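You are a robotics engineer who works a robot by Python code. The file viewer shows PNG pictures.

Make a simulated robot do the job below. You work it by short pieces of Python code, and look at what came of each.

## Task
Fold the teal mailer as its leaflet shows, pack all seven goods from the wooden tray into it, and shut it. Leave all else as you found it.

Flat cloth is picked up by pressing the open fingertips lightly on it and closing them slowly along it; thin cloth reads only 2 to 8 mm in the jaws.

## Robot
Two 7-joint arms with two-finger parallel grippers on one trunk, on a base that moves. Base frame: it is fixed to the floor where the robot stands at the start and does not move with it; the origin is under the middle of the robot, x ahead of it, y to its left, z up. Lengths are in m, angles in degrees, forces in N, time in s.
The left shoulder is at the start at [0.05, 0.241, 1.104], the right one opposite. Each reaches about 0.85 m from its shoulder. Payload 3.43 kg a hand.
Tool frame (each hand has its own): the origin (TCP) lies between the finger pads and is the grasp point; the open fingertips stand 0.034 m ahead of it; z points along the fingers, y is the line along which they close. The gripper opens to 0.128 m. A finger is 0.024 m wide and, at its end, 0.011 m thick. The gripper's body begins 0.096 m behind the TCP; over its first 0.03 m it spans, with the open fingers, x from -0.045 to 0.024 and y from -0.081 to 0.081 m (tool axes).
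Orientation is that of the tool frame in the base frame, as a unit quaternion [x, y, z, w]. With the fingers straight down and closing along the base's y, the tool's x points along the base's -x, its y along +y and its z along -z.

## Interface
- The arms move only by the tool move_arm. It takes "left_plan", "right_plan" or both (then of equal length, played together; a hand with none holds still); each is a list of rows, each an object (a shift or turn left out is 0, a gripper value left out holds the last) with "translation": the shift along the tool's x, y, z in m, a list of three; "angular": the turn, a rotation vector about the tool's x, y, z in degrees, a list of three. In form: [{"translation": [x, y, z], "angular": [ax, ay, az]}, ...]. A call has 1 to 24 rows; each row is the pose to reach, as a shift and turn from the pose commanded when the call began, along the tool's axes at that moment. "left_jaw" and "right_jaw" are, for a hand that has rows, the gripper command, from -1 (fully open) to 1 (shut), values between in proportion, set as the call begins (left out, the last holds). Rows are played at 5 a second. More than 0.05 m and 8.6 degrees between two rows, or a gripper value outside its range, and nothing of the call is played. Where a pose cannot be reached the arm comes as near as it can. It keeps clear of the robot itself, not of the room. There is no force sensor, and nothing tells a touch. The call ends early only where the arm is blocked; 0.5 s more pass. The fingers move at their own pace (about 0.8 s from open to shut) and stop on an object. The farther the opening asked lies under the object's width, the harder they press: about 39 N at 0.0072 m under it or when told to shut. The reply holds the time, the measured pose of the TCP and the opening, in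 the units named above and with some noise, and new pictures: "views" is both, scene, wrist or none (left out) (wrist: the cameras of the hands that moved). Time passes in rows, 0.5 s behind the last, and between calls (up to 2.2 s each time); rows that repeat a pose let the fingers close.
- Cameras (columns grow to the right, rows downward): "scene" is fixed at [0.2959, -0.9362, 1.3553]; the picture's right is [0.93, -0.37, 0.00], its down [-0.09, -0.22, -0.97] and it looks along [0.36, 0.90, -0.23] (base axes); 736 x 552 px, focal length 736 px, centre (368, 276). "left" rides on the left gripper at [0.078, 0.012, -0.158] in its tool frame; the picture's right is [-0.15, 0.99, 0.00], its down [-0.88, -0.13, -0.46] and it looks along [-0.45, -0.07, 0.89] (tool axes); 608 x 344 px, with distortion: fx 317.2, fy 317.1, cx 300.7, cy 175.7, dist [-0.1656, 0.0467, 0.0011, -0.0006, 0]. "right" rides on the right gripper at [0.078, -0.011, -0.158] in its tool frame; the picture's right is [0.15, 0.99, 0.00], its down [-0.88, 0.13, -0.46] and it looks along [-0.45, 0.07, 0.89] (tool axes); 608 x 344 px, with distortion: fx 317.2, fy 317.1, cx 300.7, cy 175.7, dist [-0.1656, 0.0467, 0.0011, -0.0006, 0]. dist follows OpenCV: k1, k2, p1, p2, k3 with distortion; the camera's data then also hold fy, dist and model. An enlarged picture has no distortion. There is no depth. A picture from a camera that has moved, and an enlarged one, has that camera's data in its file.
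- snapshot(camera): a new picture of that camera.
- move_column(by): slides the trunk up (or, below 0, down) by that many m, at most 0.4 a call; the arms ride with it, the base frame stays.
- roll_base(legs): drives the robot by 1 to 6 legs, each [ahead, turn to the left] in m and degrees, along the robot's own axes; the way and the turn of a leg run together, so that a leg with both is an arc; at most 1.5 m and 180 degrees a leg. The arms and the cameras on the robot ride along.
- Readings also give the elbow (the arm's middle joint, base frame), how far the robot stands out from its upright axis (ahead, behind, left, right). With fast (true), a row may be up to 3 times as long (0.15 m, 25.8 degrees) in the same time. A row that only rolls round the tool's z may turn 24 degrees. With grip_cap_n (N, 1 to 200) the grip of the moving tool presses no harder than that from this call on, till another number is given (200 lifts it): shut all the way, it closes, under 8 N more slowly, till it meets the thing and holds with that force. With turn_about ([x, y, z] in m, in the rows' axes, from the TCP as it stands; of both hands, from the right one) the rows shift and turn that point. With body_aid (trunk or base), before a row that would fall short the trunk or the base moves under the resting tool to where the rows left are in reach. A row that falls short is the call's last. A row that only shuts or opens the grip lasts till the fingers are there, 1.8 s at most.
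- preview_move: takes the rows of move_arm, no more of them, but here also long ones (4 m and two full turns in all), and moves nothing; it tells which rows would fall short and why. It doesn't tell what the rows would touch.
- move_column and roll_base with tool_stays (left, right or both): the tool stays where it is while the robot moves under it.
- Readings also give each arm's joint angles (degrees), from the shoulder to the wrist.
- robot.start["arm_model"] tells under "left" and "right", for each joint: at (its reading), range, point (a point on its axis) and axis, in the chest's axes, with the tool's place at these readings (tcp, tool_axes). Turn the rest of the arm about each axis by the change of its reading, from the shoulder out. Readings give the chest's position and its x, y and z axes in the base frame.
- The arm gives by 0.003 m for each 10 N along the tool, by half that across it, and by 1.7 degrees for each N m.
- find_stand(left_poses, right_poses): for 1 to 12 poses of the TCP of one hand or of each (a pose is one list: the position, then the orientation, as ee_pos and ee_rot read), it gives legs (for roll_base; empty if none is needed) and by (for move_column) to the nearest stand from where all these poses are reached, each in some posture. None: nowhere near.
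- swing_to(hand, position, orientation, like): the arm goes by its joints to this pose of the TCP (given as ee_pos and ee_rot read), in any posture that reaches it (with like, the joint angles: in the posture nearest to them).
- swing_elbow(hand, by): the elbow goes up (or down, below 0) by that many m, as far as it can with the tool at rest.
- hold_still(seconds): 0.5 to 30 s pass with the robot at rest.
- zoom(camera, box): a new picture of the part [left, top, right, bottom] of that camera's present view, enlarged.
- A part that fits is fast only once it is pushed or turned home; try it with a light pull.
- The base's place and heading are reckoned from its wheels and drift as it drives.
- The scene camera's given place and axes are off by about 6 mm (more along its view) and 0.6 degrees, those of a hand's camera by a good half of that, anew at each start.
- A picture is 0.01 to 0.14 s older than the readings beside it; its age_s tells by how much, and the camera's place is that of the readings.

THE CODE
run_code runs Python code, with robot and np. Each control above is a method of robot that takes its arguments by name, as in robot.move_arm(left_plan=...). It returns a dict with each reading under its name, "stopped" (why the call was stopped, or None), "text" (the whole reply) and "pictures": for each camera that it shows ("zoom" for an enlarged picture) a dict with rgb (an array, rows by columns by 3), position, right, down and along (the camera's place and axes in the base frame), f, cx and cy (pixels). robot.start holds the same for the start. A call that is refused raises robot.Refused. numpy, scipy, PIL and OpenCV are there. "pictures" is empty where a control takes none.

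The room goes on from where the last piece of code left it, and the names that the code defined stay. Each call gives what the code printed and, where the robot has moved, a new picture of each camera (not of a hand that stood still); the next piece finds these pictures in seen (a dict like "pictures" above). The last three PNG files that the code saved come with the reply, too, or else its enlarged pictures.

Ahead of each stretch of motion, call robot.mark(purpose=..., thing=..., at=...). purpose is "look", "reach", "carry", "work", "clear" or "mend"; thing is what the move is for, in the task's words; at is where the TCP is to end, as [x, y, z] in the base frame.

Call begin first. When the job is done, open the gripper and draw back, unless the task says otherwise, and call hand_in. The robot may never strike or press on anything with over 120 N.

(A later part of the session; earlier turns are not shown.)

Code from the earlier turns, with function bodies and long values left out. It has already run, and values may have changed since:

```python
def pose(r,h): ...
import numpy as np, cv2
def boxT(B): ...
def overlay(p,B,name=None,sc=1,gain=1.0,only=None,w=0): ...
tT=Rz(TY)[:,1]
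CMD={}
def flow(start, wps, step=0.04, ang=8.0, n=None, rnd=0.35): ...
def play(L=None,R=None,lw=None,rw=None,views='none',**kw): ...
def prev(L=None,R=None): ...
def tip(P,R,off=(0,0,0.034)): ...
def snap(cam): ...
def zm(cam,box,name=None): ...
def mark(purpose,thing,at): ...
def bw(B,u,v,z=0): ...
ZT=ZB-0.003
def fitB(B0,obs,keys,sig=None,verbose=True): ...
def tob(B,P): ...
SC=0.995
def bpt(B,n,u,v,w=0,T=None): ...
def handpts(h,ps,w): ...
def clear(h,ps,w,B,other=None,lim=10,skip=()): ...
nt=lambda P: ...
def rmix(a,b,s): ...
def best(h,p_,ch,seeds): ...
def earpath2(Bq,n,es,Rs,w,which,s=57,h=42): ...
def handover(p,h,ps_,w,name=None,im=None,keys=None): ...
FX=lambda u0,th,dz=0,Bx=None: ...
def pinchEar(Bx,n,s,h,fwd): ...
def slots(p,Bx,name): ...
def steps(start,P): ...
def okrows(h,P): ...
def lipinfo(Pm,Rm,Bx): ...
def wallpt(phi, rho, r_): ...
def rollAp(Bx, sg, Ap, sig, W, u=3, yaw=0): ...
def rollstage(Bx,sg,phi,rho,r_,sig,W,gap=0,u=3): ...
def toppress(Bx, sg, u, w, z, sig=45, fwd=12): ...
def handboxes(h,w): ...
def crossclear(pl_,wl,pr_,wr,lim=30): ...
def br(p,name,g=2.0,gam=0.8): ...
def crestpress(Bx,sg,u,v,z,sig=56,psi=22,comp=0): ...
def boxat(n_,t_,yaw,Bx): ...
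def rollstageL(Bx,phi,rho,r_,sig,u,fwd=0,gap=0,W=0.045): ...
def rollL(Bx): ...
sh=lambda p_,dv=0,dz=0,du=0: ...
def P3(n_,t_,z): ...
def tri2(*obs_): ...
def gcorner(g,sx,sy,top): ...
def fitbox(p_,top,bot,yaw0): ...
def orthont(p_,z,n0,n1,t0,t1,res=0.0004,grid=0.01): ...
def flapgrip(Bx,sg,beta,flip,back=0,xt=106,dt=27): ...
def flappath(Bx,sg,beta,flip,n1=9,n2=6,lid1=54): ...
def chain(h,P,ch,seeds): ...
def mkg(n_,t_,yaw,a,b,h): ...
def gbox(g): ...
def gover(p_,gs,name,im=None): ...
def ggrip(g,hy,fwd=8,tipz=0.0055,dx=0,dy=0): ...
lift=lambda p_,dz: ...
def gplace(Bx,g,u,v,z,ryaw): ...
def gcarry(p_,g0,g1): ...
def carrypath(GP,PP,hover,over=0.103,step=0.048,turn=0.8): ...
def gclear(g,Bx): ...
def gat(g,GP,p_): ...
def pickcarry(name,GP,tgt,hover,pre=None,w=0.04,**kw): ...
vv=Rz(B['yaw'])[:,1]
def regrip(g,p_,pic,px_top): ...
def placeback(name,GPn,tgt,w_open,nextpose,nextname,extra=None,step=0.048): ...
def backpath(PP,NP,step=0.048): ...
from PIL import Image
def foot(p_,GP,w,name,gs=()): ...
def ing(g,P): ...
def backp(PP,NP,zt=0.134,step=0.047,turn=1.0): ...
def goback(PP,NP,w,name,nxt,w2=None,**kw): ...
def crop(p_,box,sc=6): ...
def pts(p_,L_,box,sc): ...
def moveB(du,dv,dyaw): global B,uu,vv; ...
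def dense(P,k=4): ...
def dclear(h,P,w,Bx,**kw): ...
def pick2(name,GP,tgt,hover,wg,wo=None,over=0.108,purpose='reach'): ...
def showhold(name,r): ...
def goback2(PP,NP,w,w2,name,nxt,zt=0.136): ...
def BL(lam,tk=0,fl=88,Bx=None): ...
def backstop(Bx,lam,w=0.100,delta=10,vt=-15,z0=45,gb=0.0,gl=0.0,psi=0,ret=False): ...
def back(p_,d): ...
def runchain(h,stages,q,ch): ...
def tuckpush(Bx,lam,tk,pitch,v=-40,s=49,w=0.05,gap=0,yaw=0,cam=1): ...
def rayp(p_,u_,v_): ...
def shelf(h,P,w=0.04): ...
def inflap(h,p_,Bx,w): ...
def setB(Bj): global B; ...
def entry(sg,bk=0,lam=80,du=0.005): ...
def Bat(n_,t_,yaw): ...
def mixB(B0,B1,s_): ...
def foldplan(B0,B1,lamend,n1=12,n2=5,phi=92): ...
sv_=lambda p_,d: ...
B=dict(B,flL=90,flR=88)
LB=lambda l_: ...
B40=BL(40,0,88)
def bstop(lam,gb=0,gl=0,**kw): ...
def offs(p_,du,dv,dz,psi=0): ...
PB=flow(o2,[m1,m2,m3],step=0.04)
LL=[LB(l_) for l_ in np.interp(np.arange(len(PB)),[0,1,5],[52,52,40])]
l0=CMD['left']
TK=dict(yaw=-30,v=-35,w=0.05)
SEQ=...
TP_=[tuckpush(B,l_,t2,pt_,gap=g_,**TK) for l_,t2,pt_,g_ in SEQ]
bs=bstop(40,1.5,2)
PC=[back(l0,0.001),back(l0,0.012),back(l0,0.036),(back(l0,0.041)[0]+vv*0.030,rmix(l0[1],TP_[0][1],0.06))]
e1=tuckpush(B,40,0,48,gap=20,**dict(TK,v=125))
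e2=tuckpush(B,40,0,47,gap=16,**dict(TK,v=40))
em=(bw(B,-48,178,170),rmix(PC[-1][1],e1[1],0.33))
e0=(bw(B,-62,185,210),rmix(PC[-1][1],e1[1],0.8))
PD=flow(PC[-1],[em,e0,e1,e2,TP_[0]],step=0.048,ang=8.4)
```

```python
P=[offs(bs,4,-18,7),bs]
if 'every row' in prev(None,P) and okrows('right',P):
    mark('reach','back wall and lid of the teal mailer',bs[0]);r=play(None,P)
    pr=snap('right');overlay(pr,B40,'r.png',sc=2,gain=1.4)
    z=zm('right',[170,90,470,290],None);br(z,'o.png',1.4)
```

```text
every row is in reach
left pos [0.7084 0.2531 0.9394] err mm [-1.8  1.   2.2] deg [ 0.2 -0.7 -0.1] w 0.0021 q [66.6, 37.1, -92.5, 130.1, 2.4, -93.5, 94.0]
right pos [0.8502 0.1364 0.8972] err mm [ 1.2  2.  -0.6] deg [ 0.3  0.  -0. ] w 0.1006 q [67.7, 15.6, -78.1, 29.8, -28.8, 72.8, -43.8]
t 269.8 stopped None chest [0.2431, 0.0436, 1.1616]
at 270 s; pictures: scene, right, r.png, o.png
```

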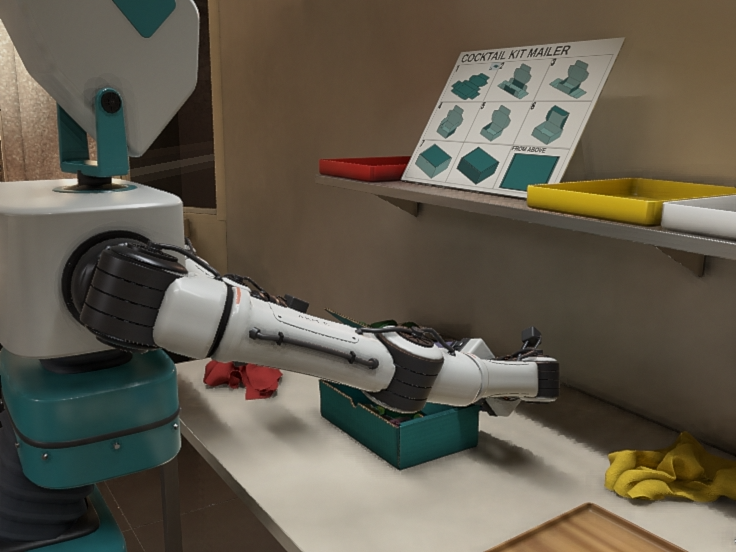

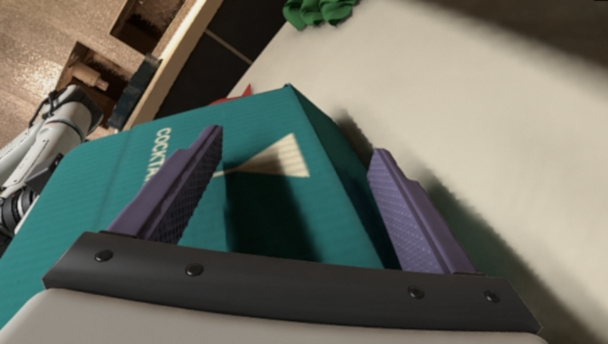

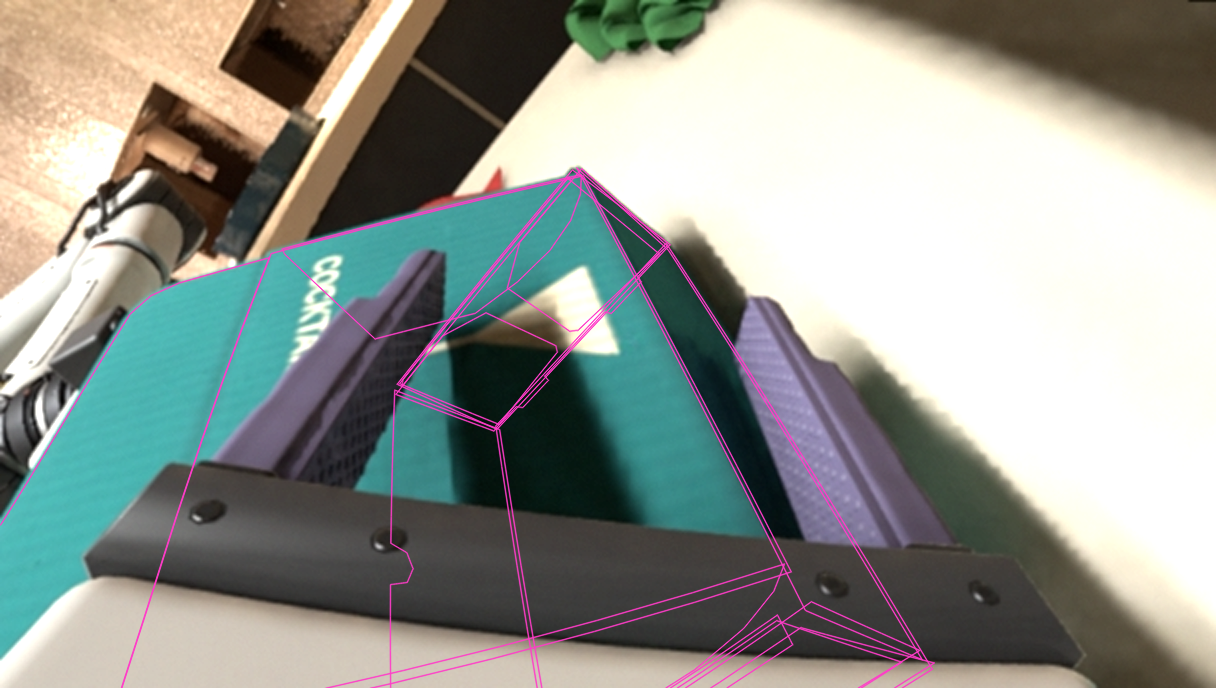

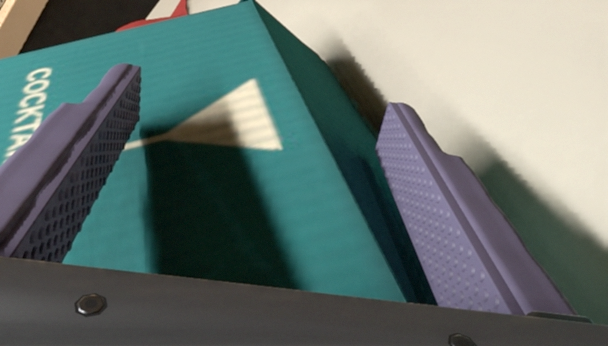

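```python
PC=[back(l0,0.001),back(l0,0.012),back(l0,0.040),(back(l0,0.044)[0]+vv*0.032,rmix(l0[1],TP_[0][1],0.06))]
em=(bw(B,-52,186,170),rmix(PC[-1][1],e1[1],0.33))
PD=flow(PC[-1],[em,e0,e1,e2,tuckpush(B,40,0,46,gap=10,**TK)],step=0.048,ang=8.4)
print(dclear('left',[PC[-1]]+PD[:-2],0.05,B40,lim=25),okrows('left',PC+PD))
if 'every row' in prev(PC+PD,None):
    mark('clear','left side flap of the lid',PC[-1][0]);r=play(PC,None,lw=0.016)
    pr=snap('right');overlay(pr,B40,'r.png',sc=2,gain=1.4)
    pl=snap('left');overlay(pl,B40,'l.png',sc=2,gain=1.4)
```

```text
[(8.8, 'tip-', 'flL'), (8.8, 'tip-', 'flL'), (9.3, 'tip-', 'flL')] True
every row is in reach
left pos [0.6667 0.2751 0.9587] err mm [ 1.  -0.4  0.9] deg [ 0.  -0.3 -0.5] w 0.0161 q [69.4, 46.9, -94.4, 141.8, 3.6, -92.9, 88.7]
right pos [0.8505 0.1365 0.8973] err mm [ 1.5  2.1 -0.5] deg [ 0.4  0.  -0.2] w 0.1006 q [67.8, 16.0, -78.1, 30.8, -28.7, 72.4, -43.3]
t 271.4 stopped None chest [0.2448, 0.043, 1.1609]
at 271 s; pictures: scene, left, r.png, l.png
```

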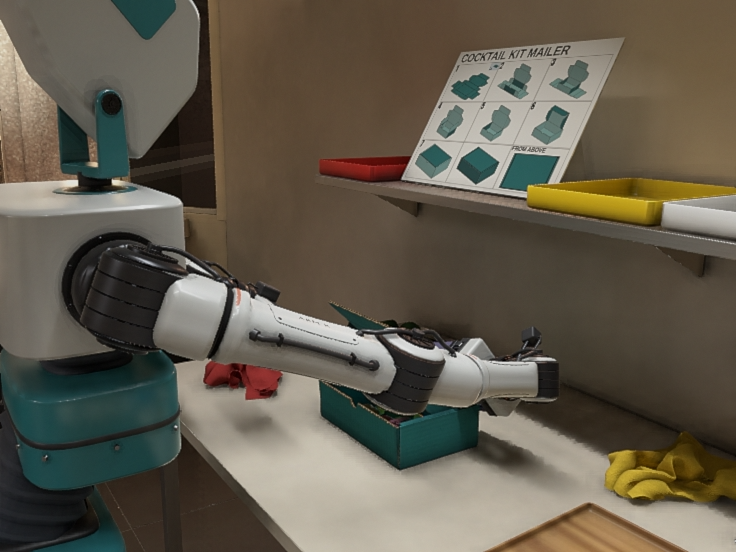

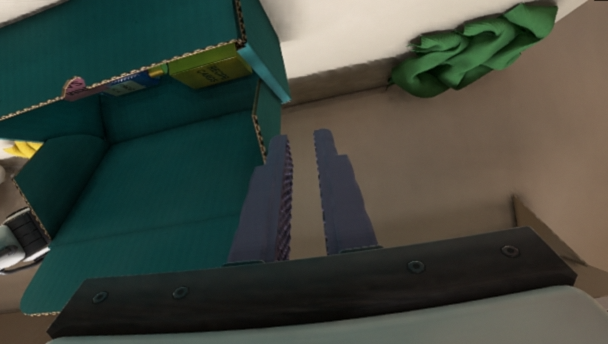

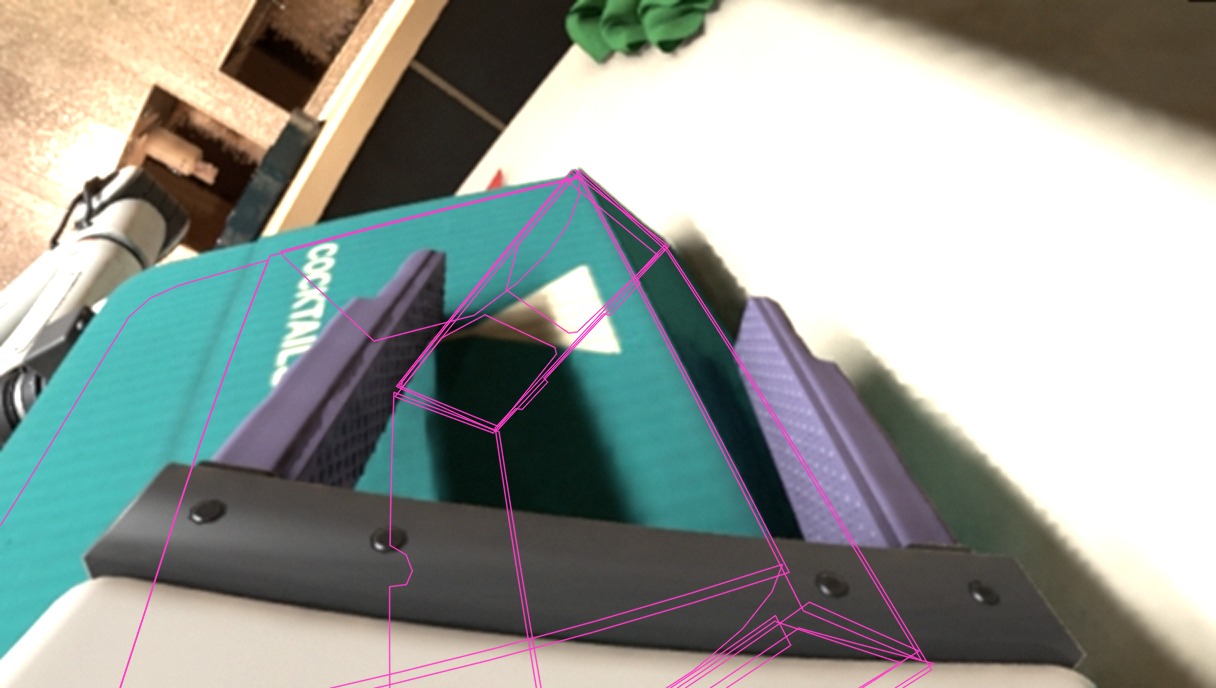

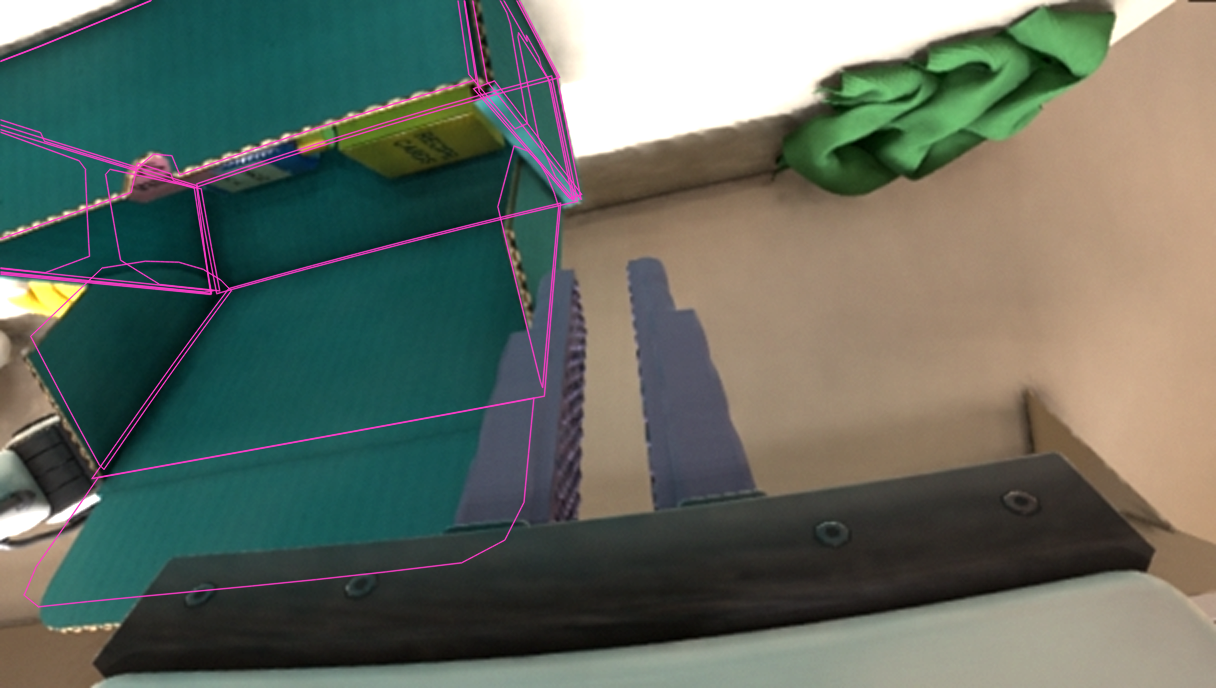

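```python
Bq=fitB(B40,[(pr,2,'lid',(305.5,110,-3),(258,238)),(pl,2,'lid',(305.5,-110,0),(100,487)),(pl,2,'tuck',(371,-88,-1.5),(52,628))],['lid'])
lam0=94-Bq['lid'];print(lam0)
Bn=BL(lam0,0,87)
e1=tuckpush(B,lam0,0,50,gap=20,**dict(TK,v=125));e2=tuckpush(B,lam0,0,50,gap=17,**dict(TK,v=40));T0=tuckpush(B,lam0,0,49,gap=9,**TK)
em=(bw(B,-52,186,173),rmix(CMD['left'][1],e1[1],0.33));e0=(bw(B,-58,186,218),rmix(CMD['left'][1],e1[1],0.8))
PD=flow(CMD['left'],[em,e0,e1,e2,T0],step=0.048,ang=8.4)
c_=dclear('left',[CMD['left']]+PD,0.05,Bn,lim=25);print(c_,len(PD))
if c_[0][0]>4 and okrows('left',PD) and 'every row' in prev(PD,None):
    mark('reach','tuck of the lid',T0[0]);r=play(PD,None,lw=0.05)
    pr=snap('right');overlay(pr,Bn,'r.png',sc=2,gain=1.4)
    pl=snap('left');overlay(pl,Bn,'l.png',sc=2,gain=1.4)
```

```text
{'lid': 51.8} res mm [1.9, 0.6, 0.4, -0.5, 3.5, -4.7]
42.240003322433274
[(8.6, 'tip+', 'tuck'), (9.9, 'tip-', 'flL'), (10.0, 'tip+', 'tuck')] 16
every row is in reach
left pos [0.6842 0.1197 1.032 ] err mm [-4.3 -0.4  2.8] deg [ 0.3 -0.2 -0.2] w 0.0502 q [111.1, 26.5, -99.7, 124.6, 64.7, -66.3, -12.0]
right pos [0.8506 0.1369 0.8973] err mm [ 1.6  2.5 -0.5] deg [ 0.3 -0.  -0.2] w 0.1006 q [67.9, 16.0, -78.1, 30.7, -28.8, 72.4, -43.2]
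t 275.2 stopped None chest [0.2437, 0.0438, 1.1603]
at 275 s; pictures: scene, left, r.png, l.png
```

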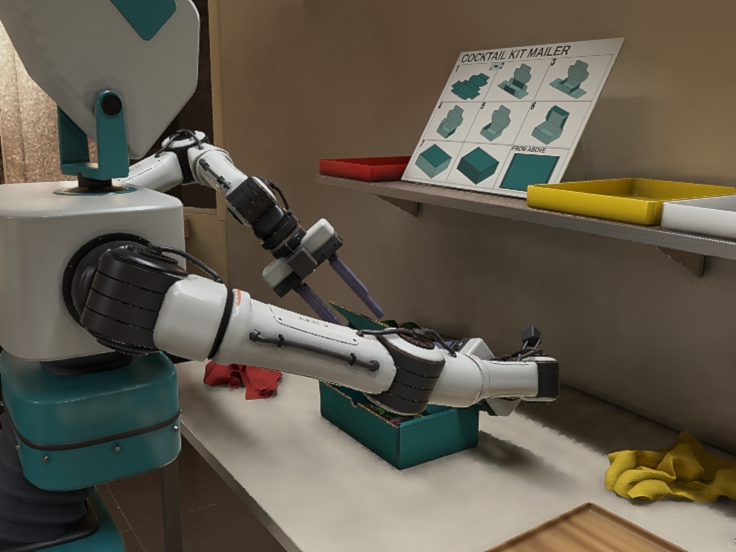

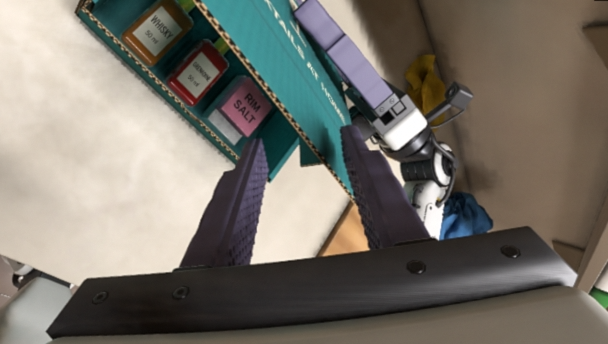

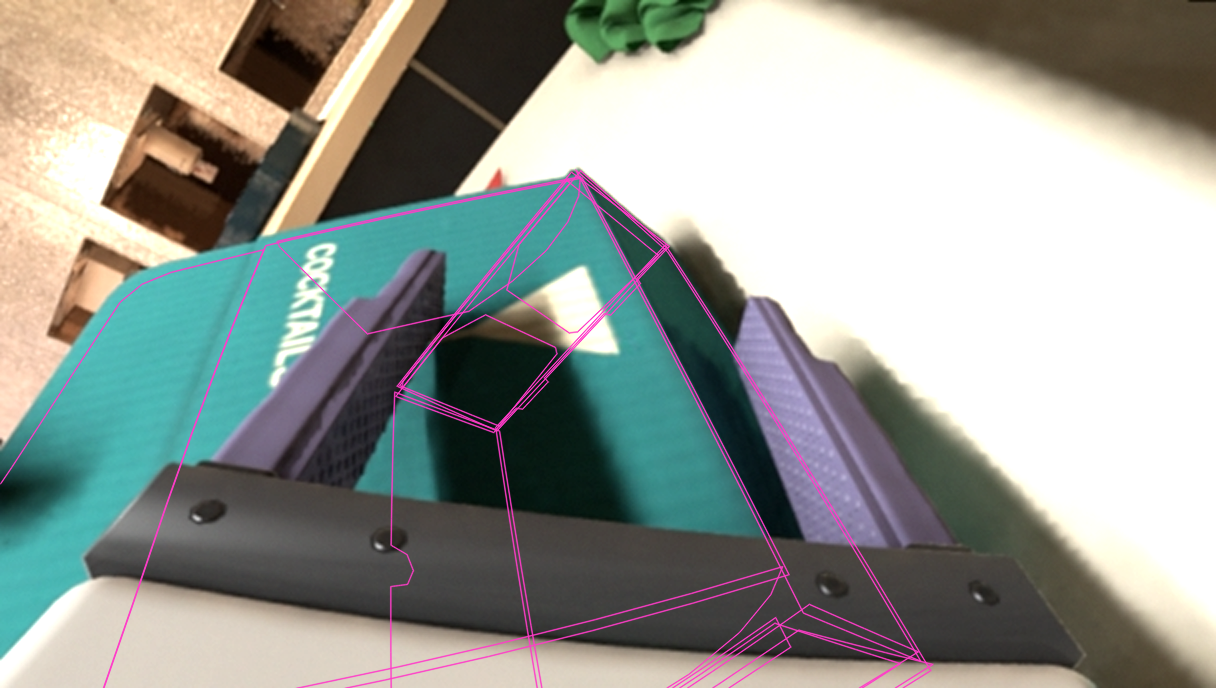

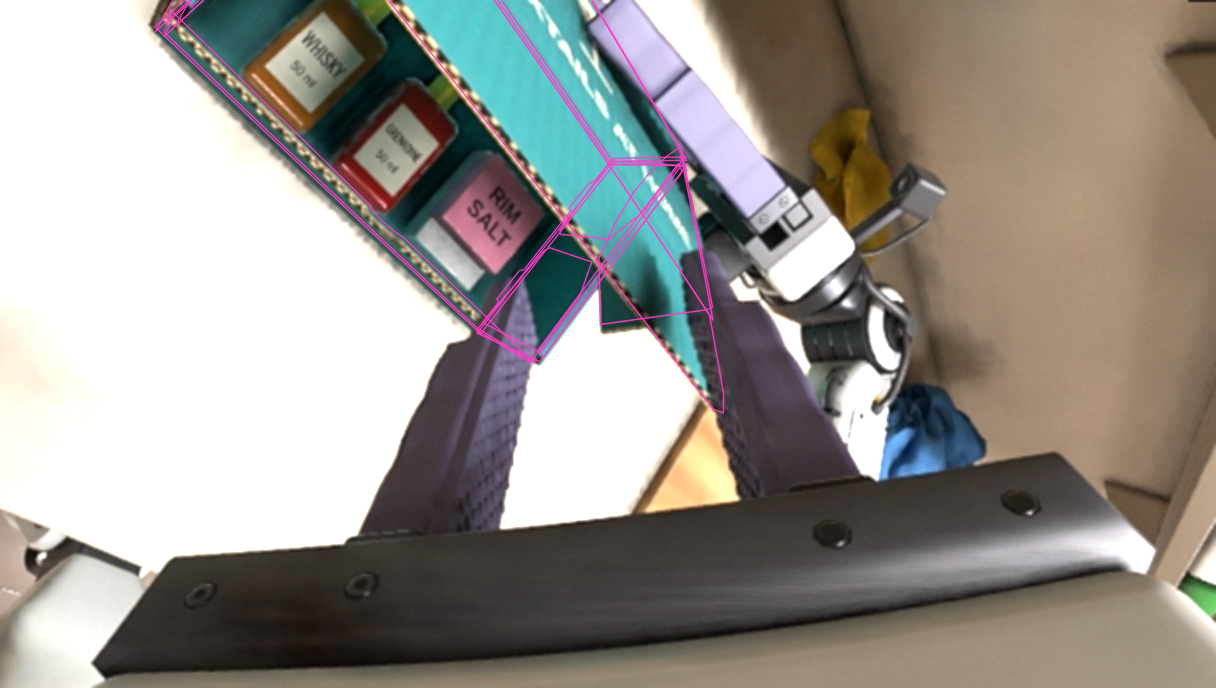

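```python
TK=dict(yaw=-30,v=-35,w=0.05,s=46)
SEQ1=[(42.3,2,47),(41.5,10,45),(39,19,42),(36,30,39),(33.5,43,37),(32,57,36)]
PL_=[tuckpush(B,l_,t2,pt_,**TK) for l_,t2,pt_ in SEQ1]
PR_=[bstop(min(41.3,l_+0.8),gb_,0) for (l_,_,_),gb_ in zip(SEQ1,[1.2,0.8,0.4,0,0,0])]
print(steps(CMD['left'],PL_),[clear('left',p_,0.05,BL(l_,t2),lim=12)[:2] for p_,(l_,t2,_) in zip(PL_,SEQ1)])
if okrows('left',PL_) and okrows('right',PR_) and 'every row' in prev(PL_,PR_):
    mark('work','tuck of the lid',PL_[-1][0]);r=play(PL_,PR_)
    Bn=BL(32,57,87)
    pr=snap('right');overlay(pr,Bn,'r.png',sc=2,gain=1.4)
    pl=snap('left');overlay(pl,Bn,'l.png',sc=2,gain=1.4)
    z=zm('scene',[280,260,530,490],None);overlay(z,Bn,'o.png',sc=2,gain=1.6)
```

```text
[(12, 2.0), (11, 2.0), (19, 3.0), (22, 3.0), (19, 2.0), (15, 1.0)] [[(-0.3, 'tip+', 'tuck')], [(0.1, 'tip+', 'tuck')], [(0.5, 'tip+', 'tuck')], [(0.4, 'tip+', 'tuck')], [(0.0, 'tip+', 'tuck')], [(0.0, 'tip+', 'tuck')]]
every row is in reach
left pos [0.6519 0.1145 0.9371] err mm [-3.5  0.8 -1.5] deg [ 0.3 -0.1 -0.3] w 0.0501 q [93.6, 24.8, -113.8, 135.6, 19.4, -74.0, 10.4]
right pos [0.8441 0.1338 0.8954] err mm [ 1.7  1.4 -0.4] deg [ 0.1  0.1 -0.2] w 0.1003 q [66.6, 18.2, -77.4, 35.3, -29.8, 70.3, -48.8]
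t 277.3 stopped None chest [0.2446, 0.0443, 1.163]
at 277 s; pictures: scene, right, left, r.png, l.png, o.png
```

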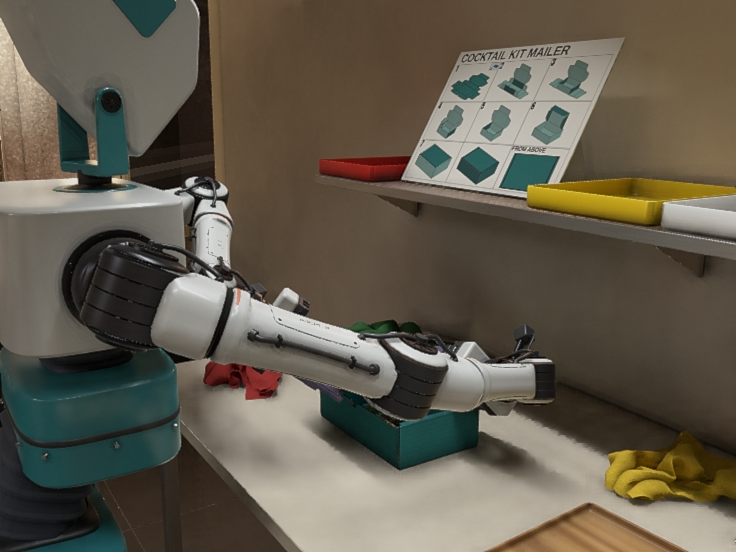

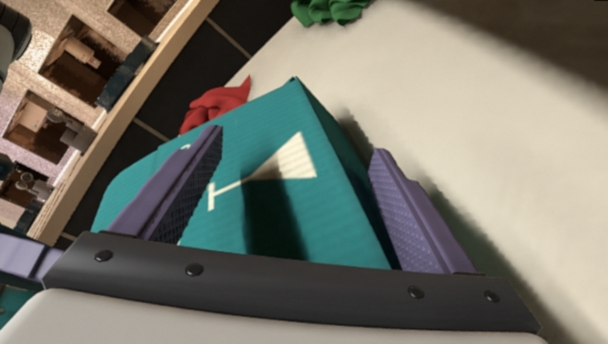

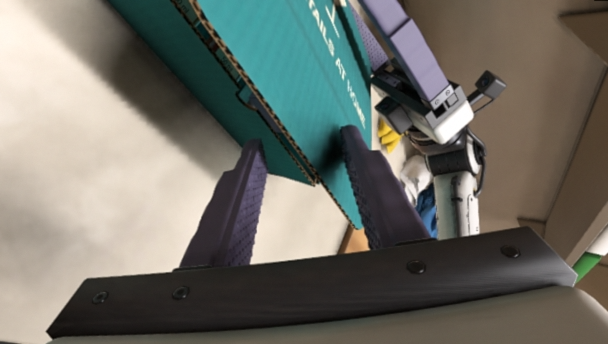

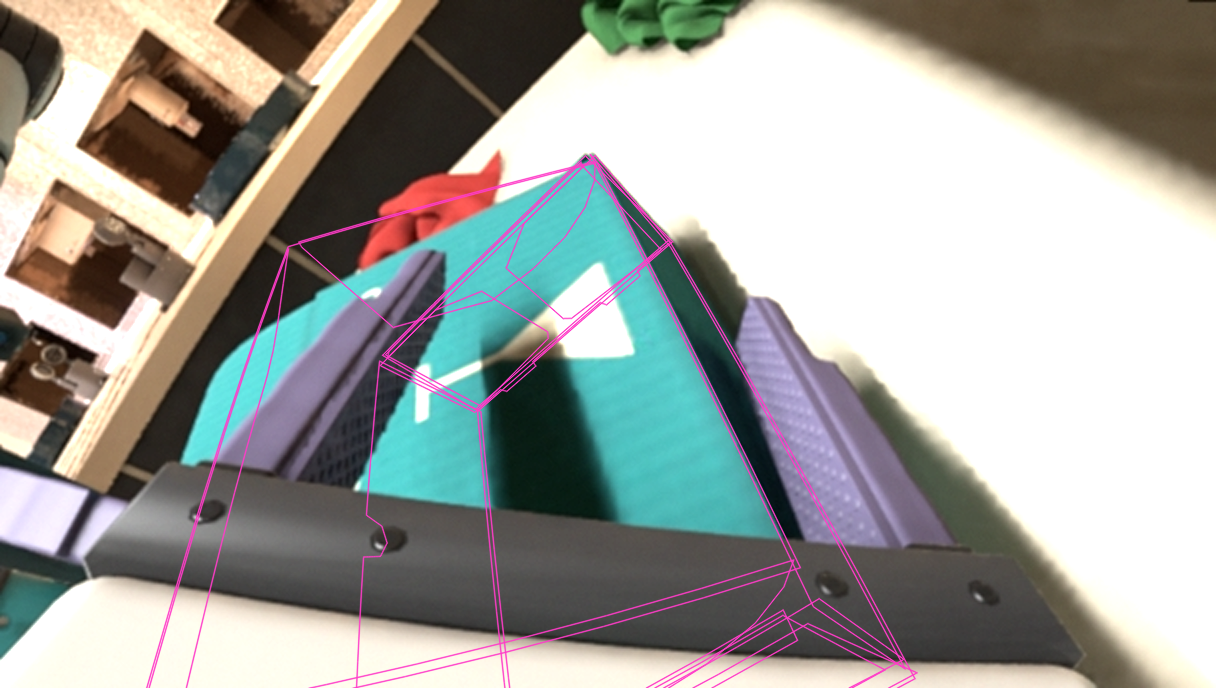

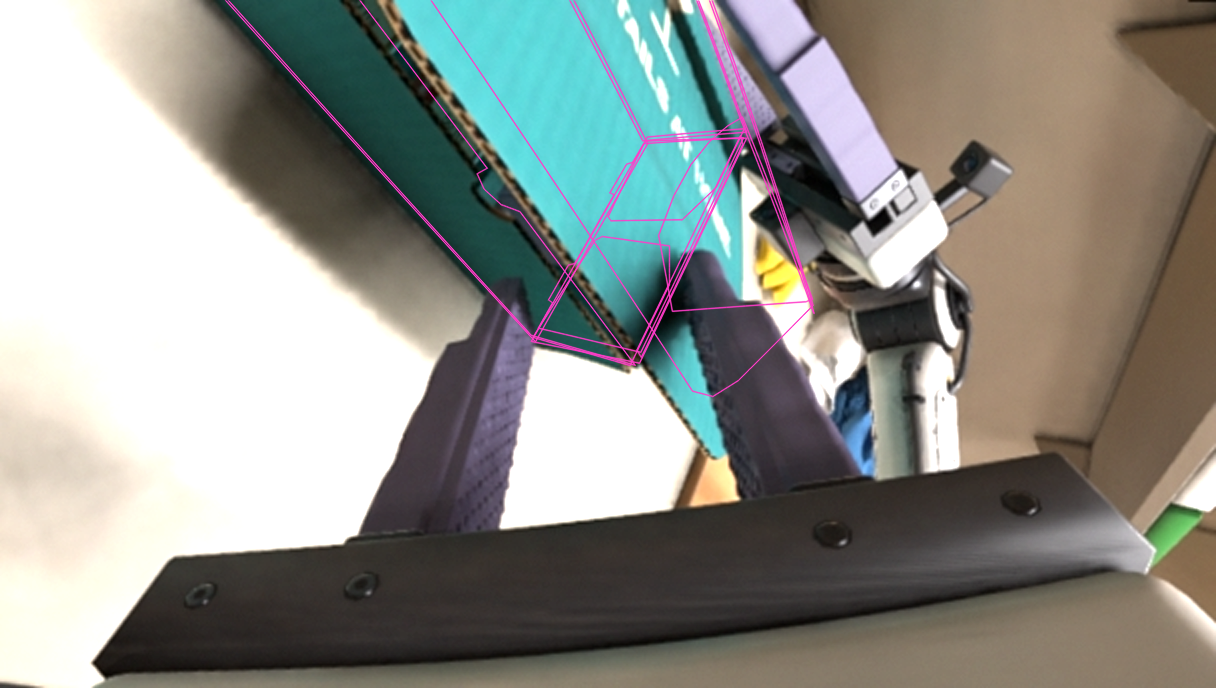

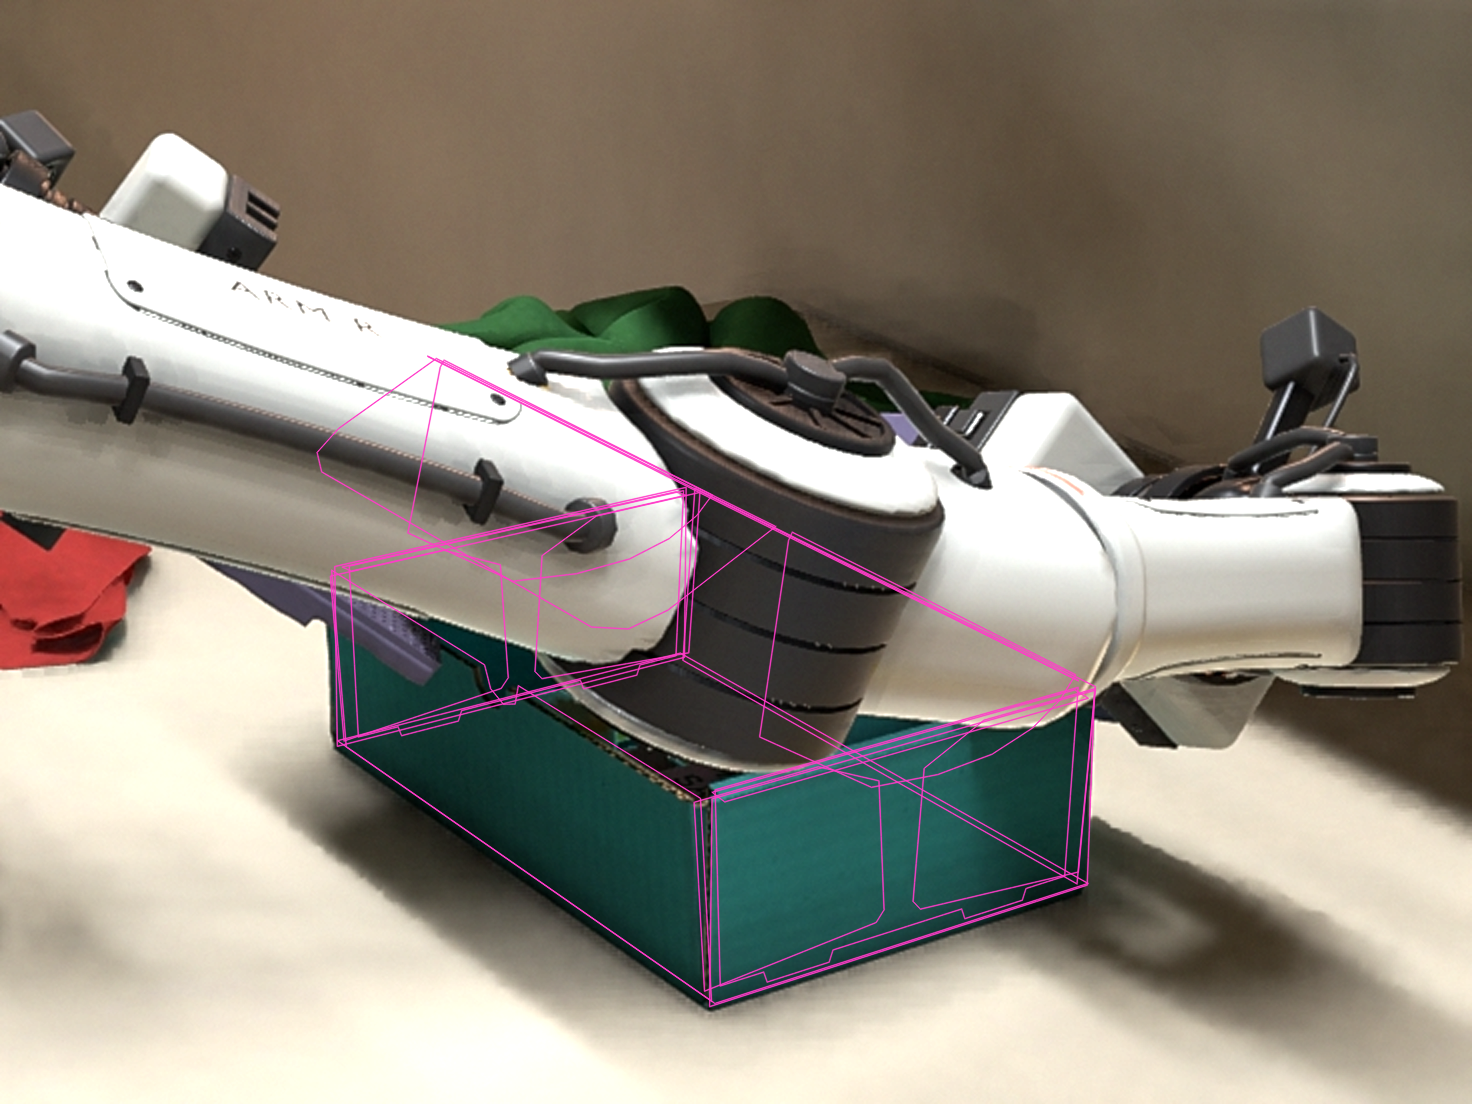

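```python
zl=zm('left',[160,0,460,250],None);br(zl,'l.png',1.2)
Image.fromarray(np.clip(zl['rgb']*1.1,0,255).astype(np.uint8)).resize((1216,688),Image.LANCZOS).save('l.png')
Bq=fitB(BL(20,12,87),[(pr,2,'lid',(305.5,110,-3),(318,290)),(pl,2,'tuck',(371,-88,-1.5),(710,457)),(pl,2,'lid',(305.5,-110,-3),(742,298))],['lid','tuck'])
print(94-Bq['lid'])
overlay(pr,Bq,'r.png',sc=2,gain=1.4);overlay(pl,Bq,'o.png',sc=2,gain=1.2)
print(clear('left',pose(r,'left'),0.05,Bq,lim=25))
```

```text
{'lid': 74.0, 'tuck': 6.3} res mm [0.5, 1.1, 0.1, -5.4, 3.0, 13.8]
20.032965323144126
[(0.5, 'tip+', 'tuck'), (13.0, 'fin+', 'tuck')]
at 277 s; pictures: l.png, r.png, o.png
```

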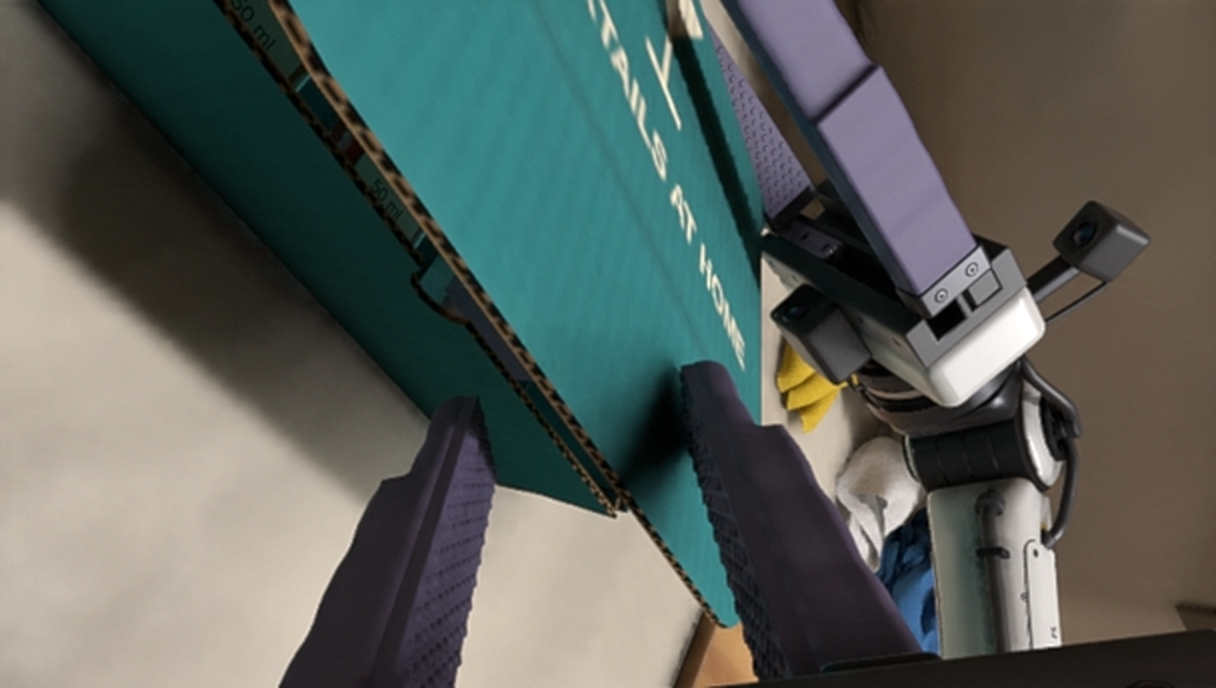

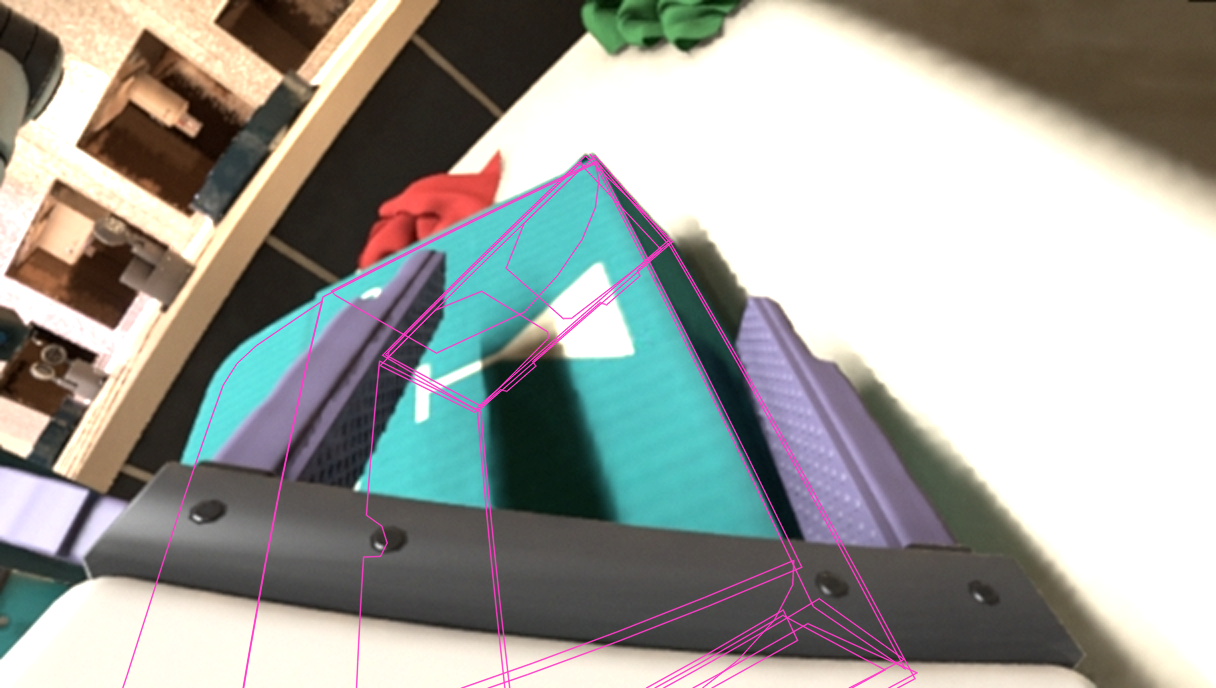

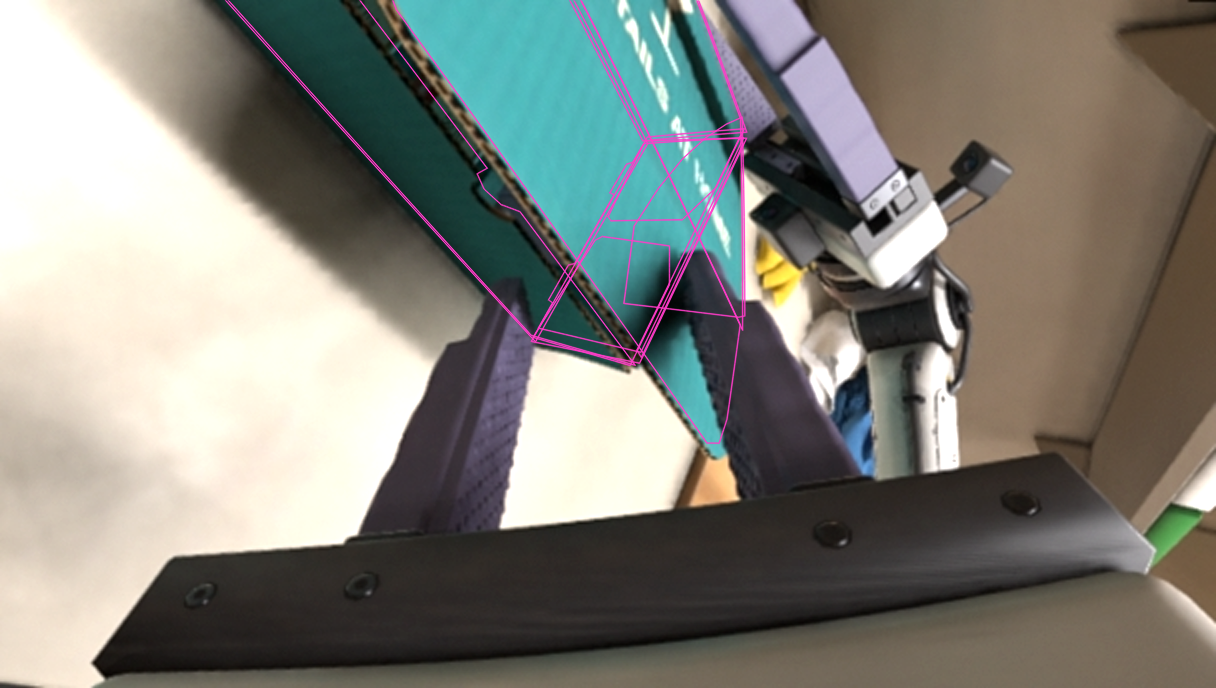

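```python
def tuckpinch(lam,tk,psi=90,v=83,s=51,off=0,Bx=None):
    b=BL(lam,tk,Bx=Bx);T=boxT(b);Rt=T['tuck'][0];X=Rt[:,0];Y=Rt[:,1]
    c,s_=np.cos(np.radians(psi)),np.sin(np.radians(psi))
    zt=-c*X-s_*Y;x=-s_*X+c*Y;R=np.c_[x,np.cross(zt,x),zt]
    return tip(bpt(b,'tuck',305.5+s/SC,v/SC,-1.5-off,T=T),R)
l0=CMD['left']
SP=tuckpinch(31,0)
w1=tuckpinch(28,0,psi=38,v=-20,s=42);w2=tuckpinch(31,0,psi=65,v=40,s=46)
w1=(w1[0],rmix(l0[1],SP[1],0.25))
PE=flow(l0,[w1,w2,SP],step=0.04)
for p_ in PE: print(tob(B,p_[0]).round(0),[clear('left',p_,0.05,BL(l_,0,87),lim=20)[:2] for l_ in (21,33)],np.round(nt(back(p_,0.236)[0]),2).tolist())
FO=[(31+10*min(1,s_*1.6),95*s_) for s_ in np.linspace(0,1,12)[1:]]
UN=[(41-10*s_,95-45*s_) for s_ in np.linspace(0,1,6)[1:]]
PF=[tuckpinch(*a_) for a_ in FO];PU=[tuckpinch(*a_) for a_ in UN]
print(steps(SP,PF+PU))
for a_,p_ in list(zip(FO+UN,PF+PU))[::2]: 
    Q=np.vstack(list(handpts('left',p_,0.003).values()));m=Q@tT>0.25
    print(np.round(a_),clear('left',p_,0.003,BL(a_[0],a_[1],87),lim=15,skip=('tuck',))[:2],round((Q[m,2].min()-ZT)*1e3),shelf('left',[p_]))
prev(PE+PF[1::2]+PU[::2],None)
```

```text
[-119.   -7.  153.] [[(14.7, 'fin-', 'tuck'), (15.3, 'tip+', 'tuck')], [(-3.9, 'fin+', 'tuck'), (3.1, 'tip+', 'tuck')]] [0.52, 0.11, 1.09]
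[-113.    1.  169.] [[(-0.5, 'fin-', 'tuck'), (1.5, 'tip-', 'tuck')], [(-6.4, 'tip+', 'tuck'), (-2.1, 'fin+', 'tuck')]] [0.54, 0.14, 1.09]
[-109.   17.  175.] [[(-6.0, 'fin-', 'tuck'), (-4.9, 'tip-', 'tuck')], [(1.7, 'tip+', 'tuck'), (5.9, 'fin+', 'tuck')]] [0.56, 0.18, 1.08]
[-105.   36.  177.] [[(-8.3, 'fin-', 'tuck'), (-6.9, 'tip-', 'tuck')], [(6.8, 'tip+', 'tuck'), (9.7, 'fin+', 'tuck')]] [0.57, 0.22, 1.07]
[-101.   56.  179.] [[(-7.9, 'fin-', 'tuck'), (-5.8, 'tip-', 'tuck')], [(12.0, 'tip+', 'tuck'), (13.0, 'fin+', 'tuck')]] [0.59, 0.26, 1.05]
[-98.  74. 179.] [[(-7.1, 'fin-', 'tuck'), (-3.9, 'tip-', 'tuck')], [(15.1, 'tip+', 'tuck'), (15.3, 'fin+', 'tuck')]] [0.61, 0.29, 1.03]
[-95.  89. 178.] [[(-7.4, 'fin-', 'tuck'), (-3.2, 'tip-', 'tuck')], [(15.9, 'fin+', 'tuck'), (15.9, 'tip+', 'tuck')]] [0.64, 0.31, 1.01]
[-93. 103. 177.] [[(-4.0, 'fin-', 'tuck'), (-3.2, 'tip-', 'tuck')], [(15.9, 'tip+', 'tuck'), (16.1, 'fin+', 'tuck')]] [0.67, 0.33, 1.0]
[-90. 117. 175.] [[(-3.3, 'tip-', 'tuck'), (8.0, 'fin-', 'tuck')], [(16.0, 'tip+', 'tuck'), (18.9, 'fin+', 'tuck')]] [0.7, 0.35, 0.98]
[(3, 7.2), (3, 7.2), (3, 7.2), (4, 7.2), (4, 7.2), (5, 7.2), (5, 7.4), (8, 8.6), (8, 8.6), (8, 8.6), (8, 8.6), (8, 7.0), (8, 7.0), (7, 7.0), (6, 7.0), (5, 7.0)]
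[32.  9.] [] 104 224.9
[35. 26.] [] 99 221.9
[38. 43.] [] 94 207.1
[41. 60.] [] 85 197.2
[41. 78.] [(9.3, 'fin-', 'flL'), (14.2, 'tip-', 'flL')] 74 200.4
[41. 95.] [(1.6, 'fin-', 'flL'), (2.1, 'tip-', 'flL')] 65 205.1
[37. 77.] [(9.8, 'fin-', 'flL'), (14.7, 'tip-', 'flL')] 65 212.4
[33. 59.] [] 63 218.9
every row is in reach
at 277 s; pictures: scene
```

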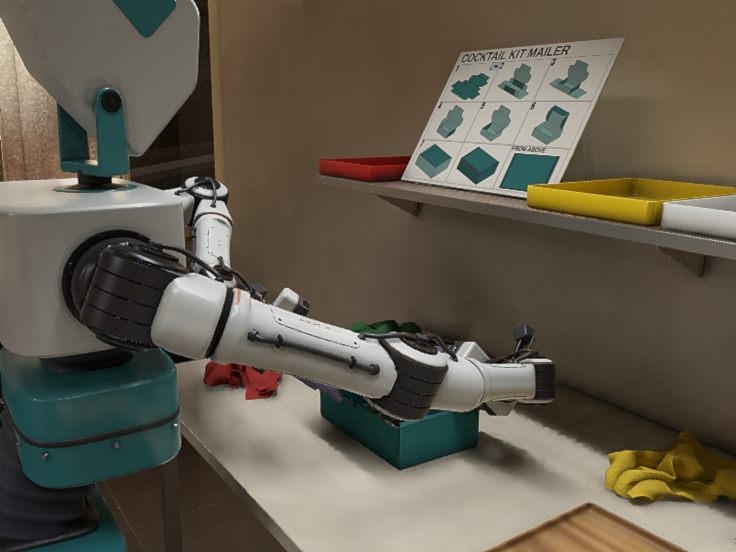

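```python
if okrows('left',PE) and 'every row' in prev(PE,None):
    mark('mend','tuck of the lid',SP[0]);r=play(PE,None)
    Bn=BL(31,0,87)
    pr=snap('right');overlay(pr,Bn,'r.png',sc=2,gain=1.4)
    pl=snap('left');overlay(pl,Bn,'l.png',sc=2,gain=1.4)
```

```text
every row is in reach
left pos [0.6613 0.2484 0.9797] err mm [-1.3 -0.5  0.8] deg [ 0.1  0.  -0. ] w 0.0502 q [73.9, 59.8, -101.1, 92.6, 6.7, 57.3, 1.8]
right pos [0.8435 0.1343 0.8959] err mm [1.1 1.9 0.1] deg [ 0.1  0.1 -0.2] w 0.1003 q [66.9, 18.7, -77.5, 36.6, -29.9, 69.8, -47.9]
t 279.6 stopped None chest [0.2434, 0.0426, 1.1589]
at 280 s; pictures: scene, left, r.png, l.png
```

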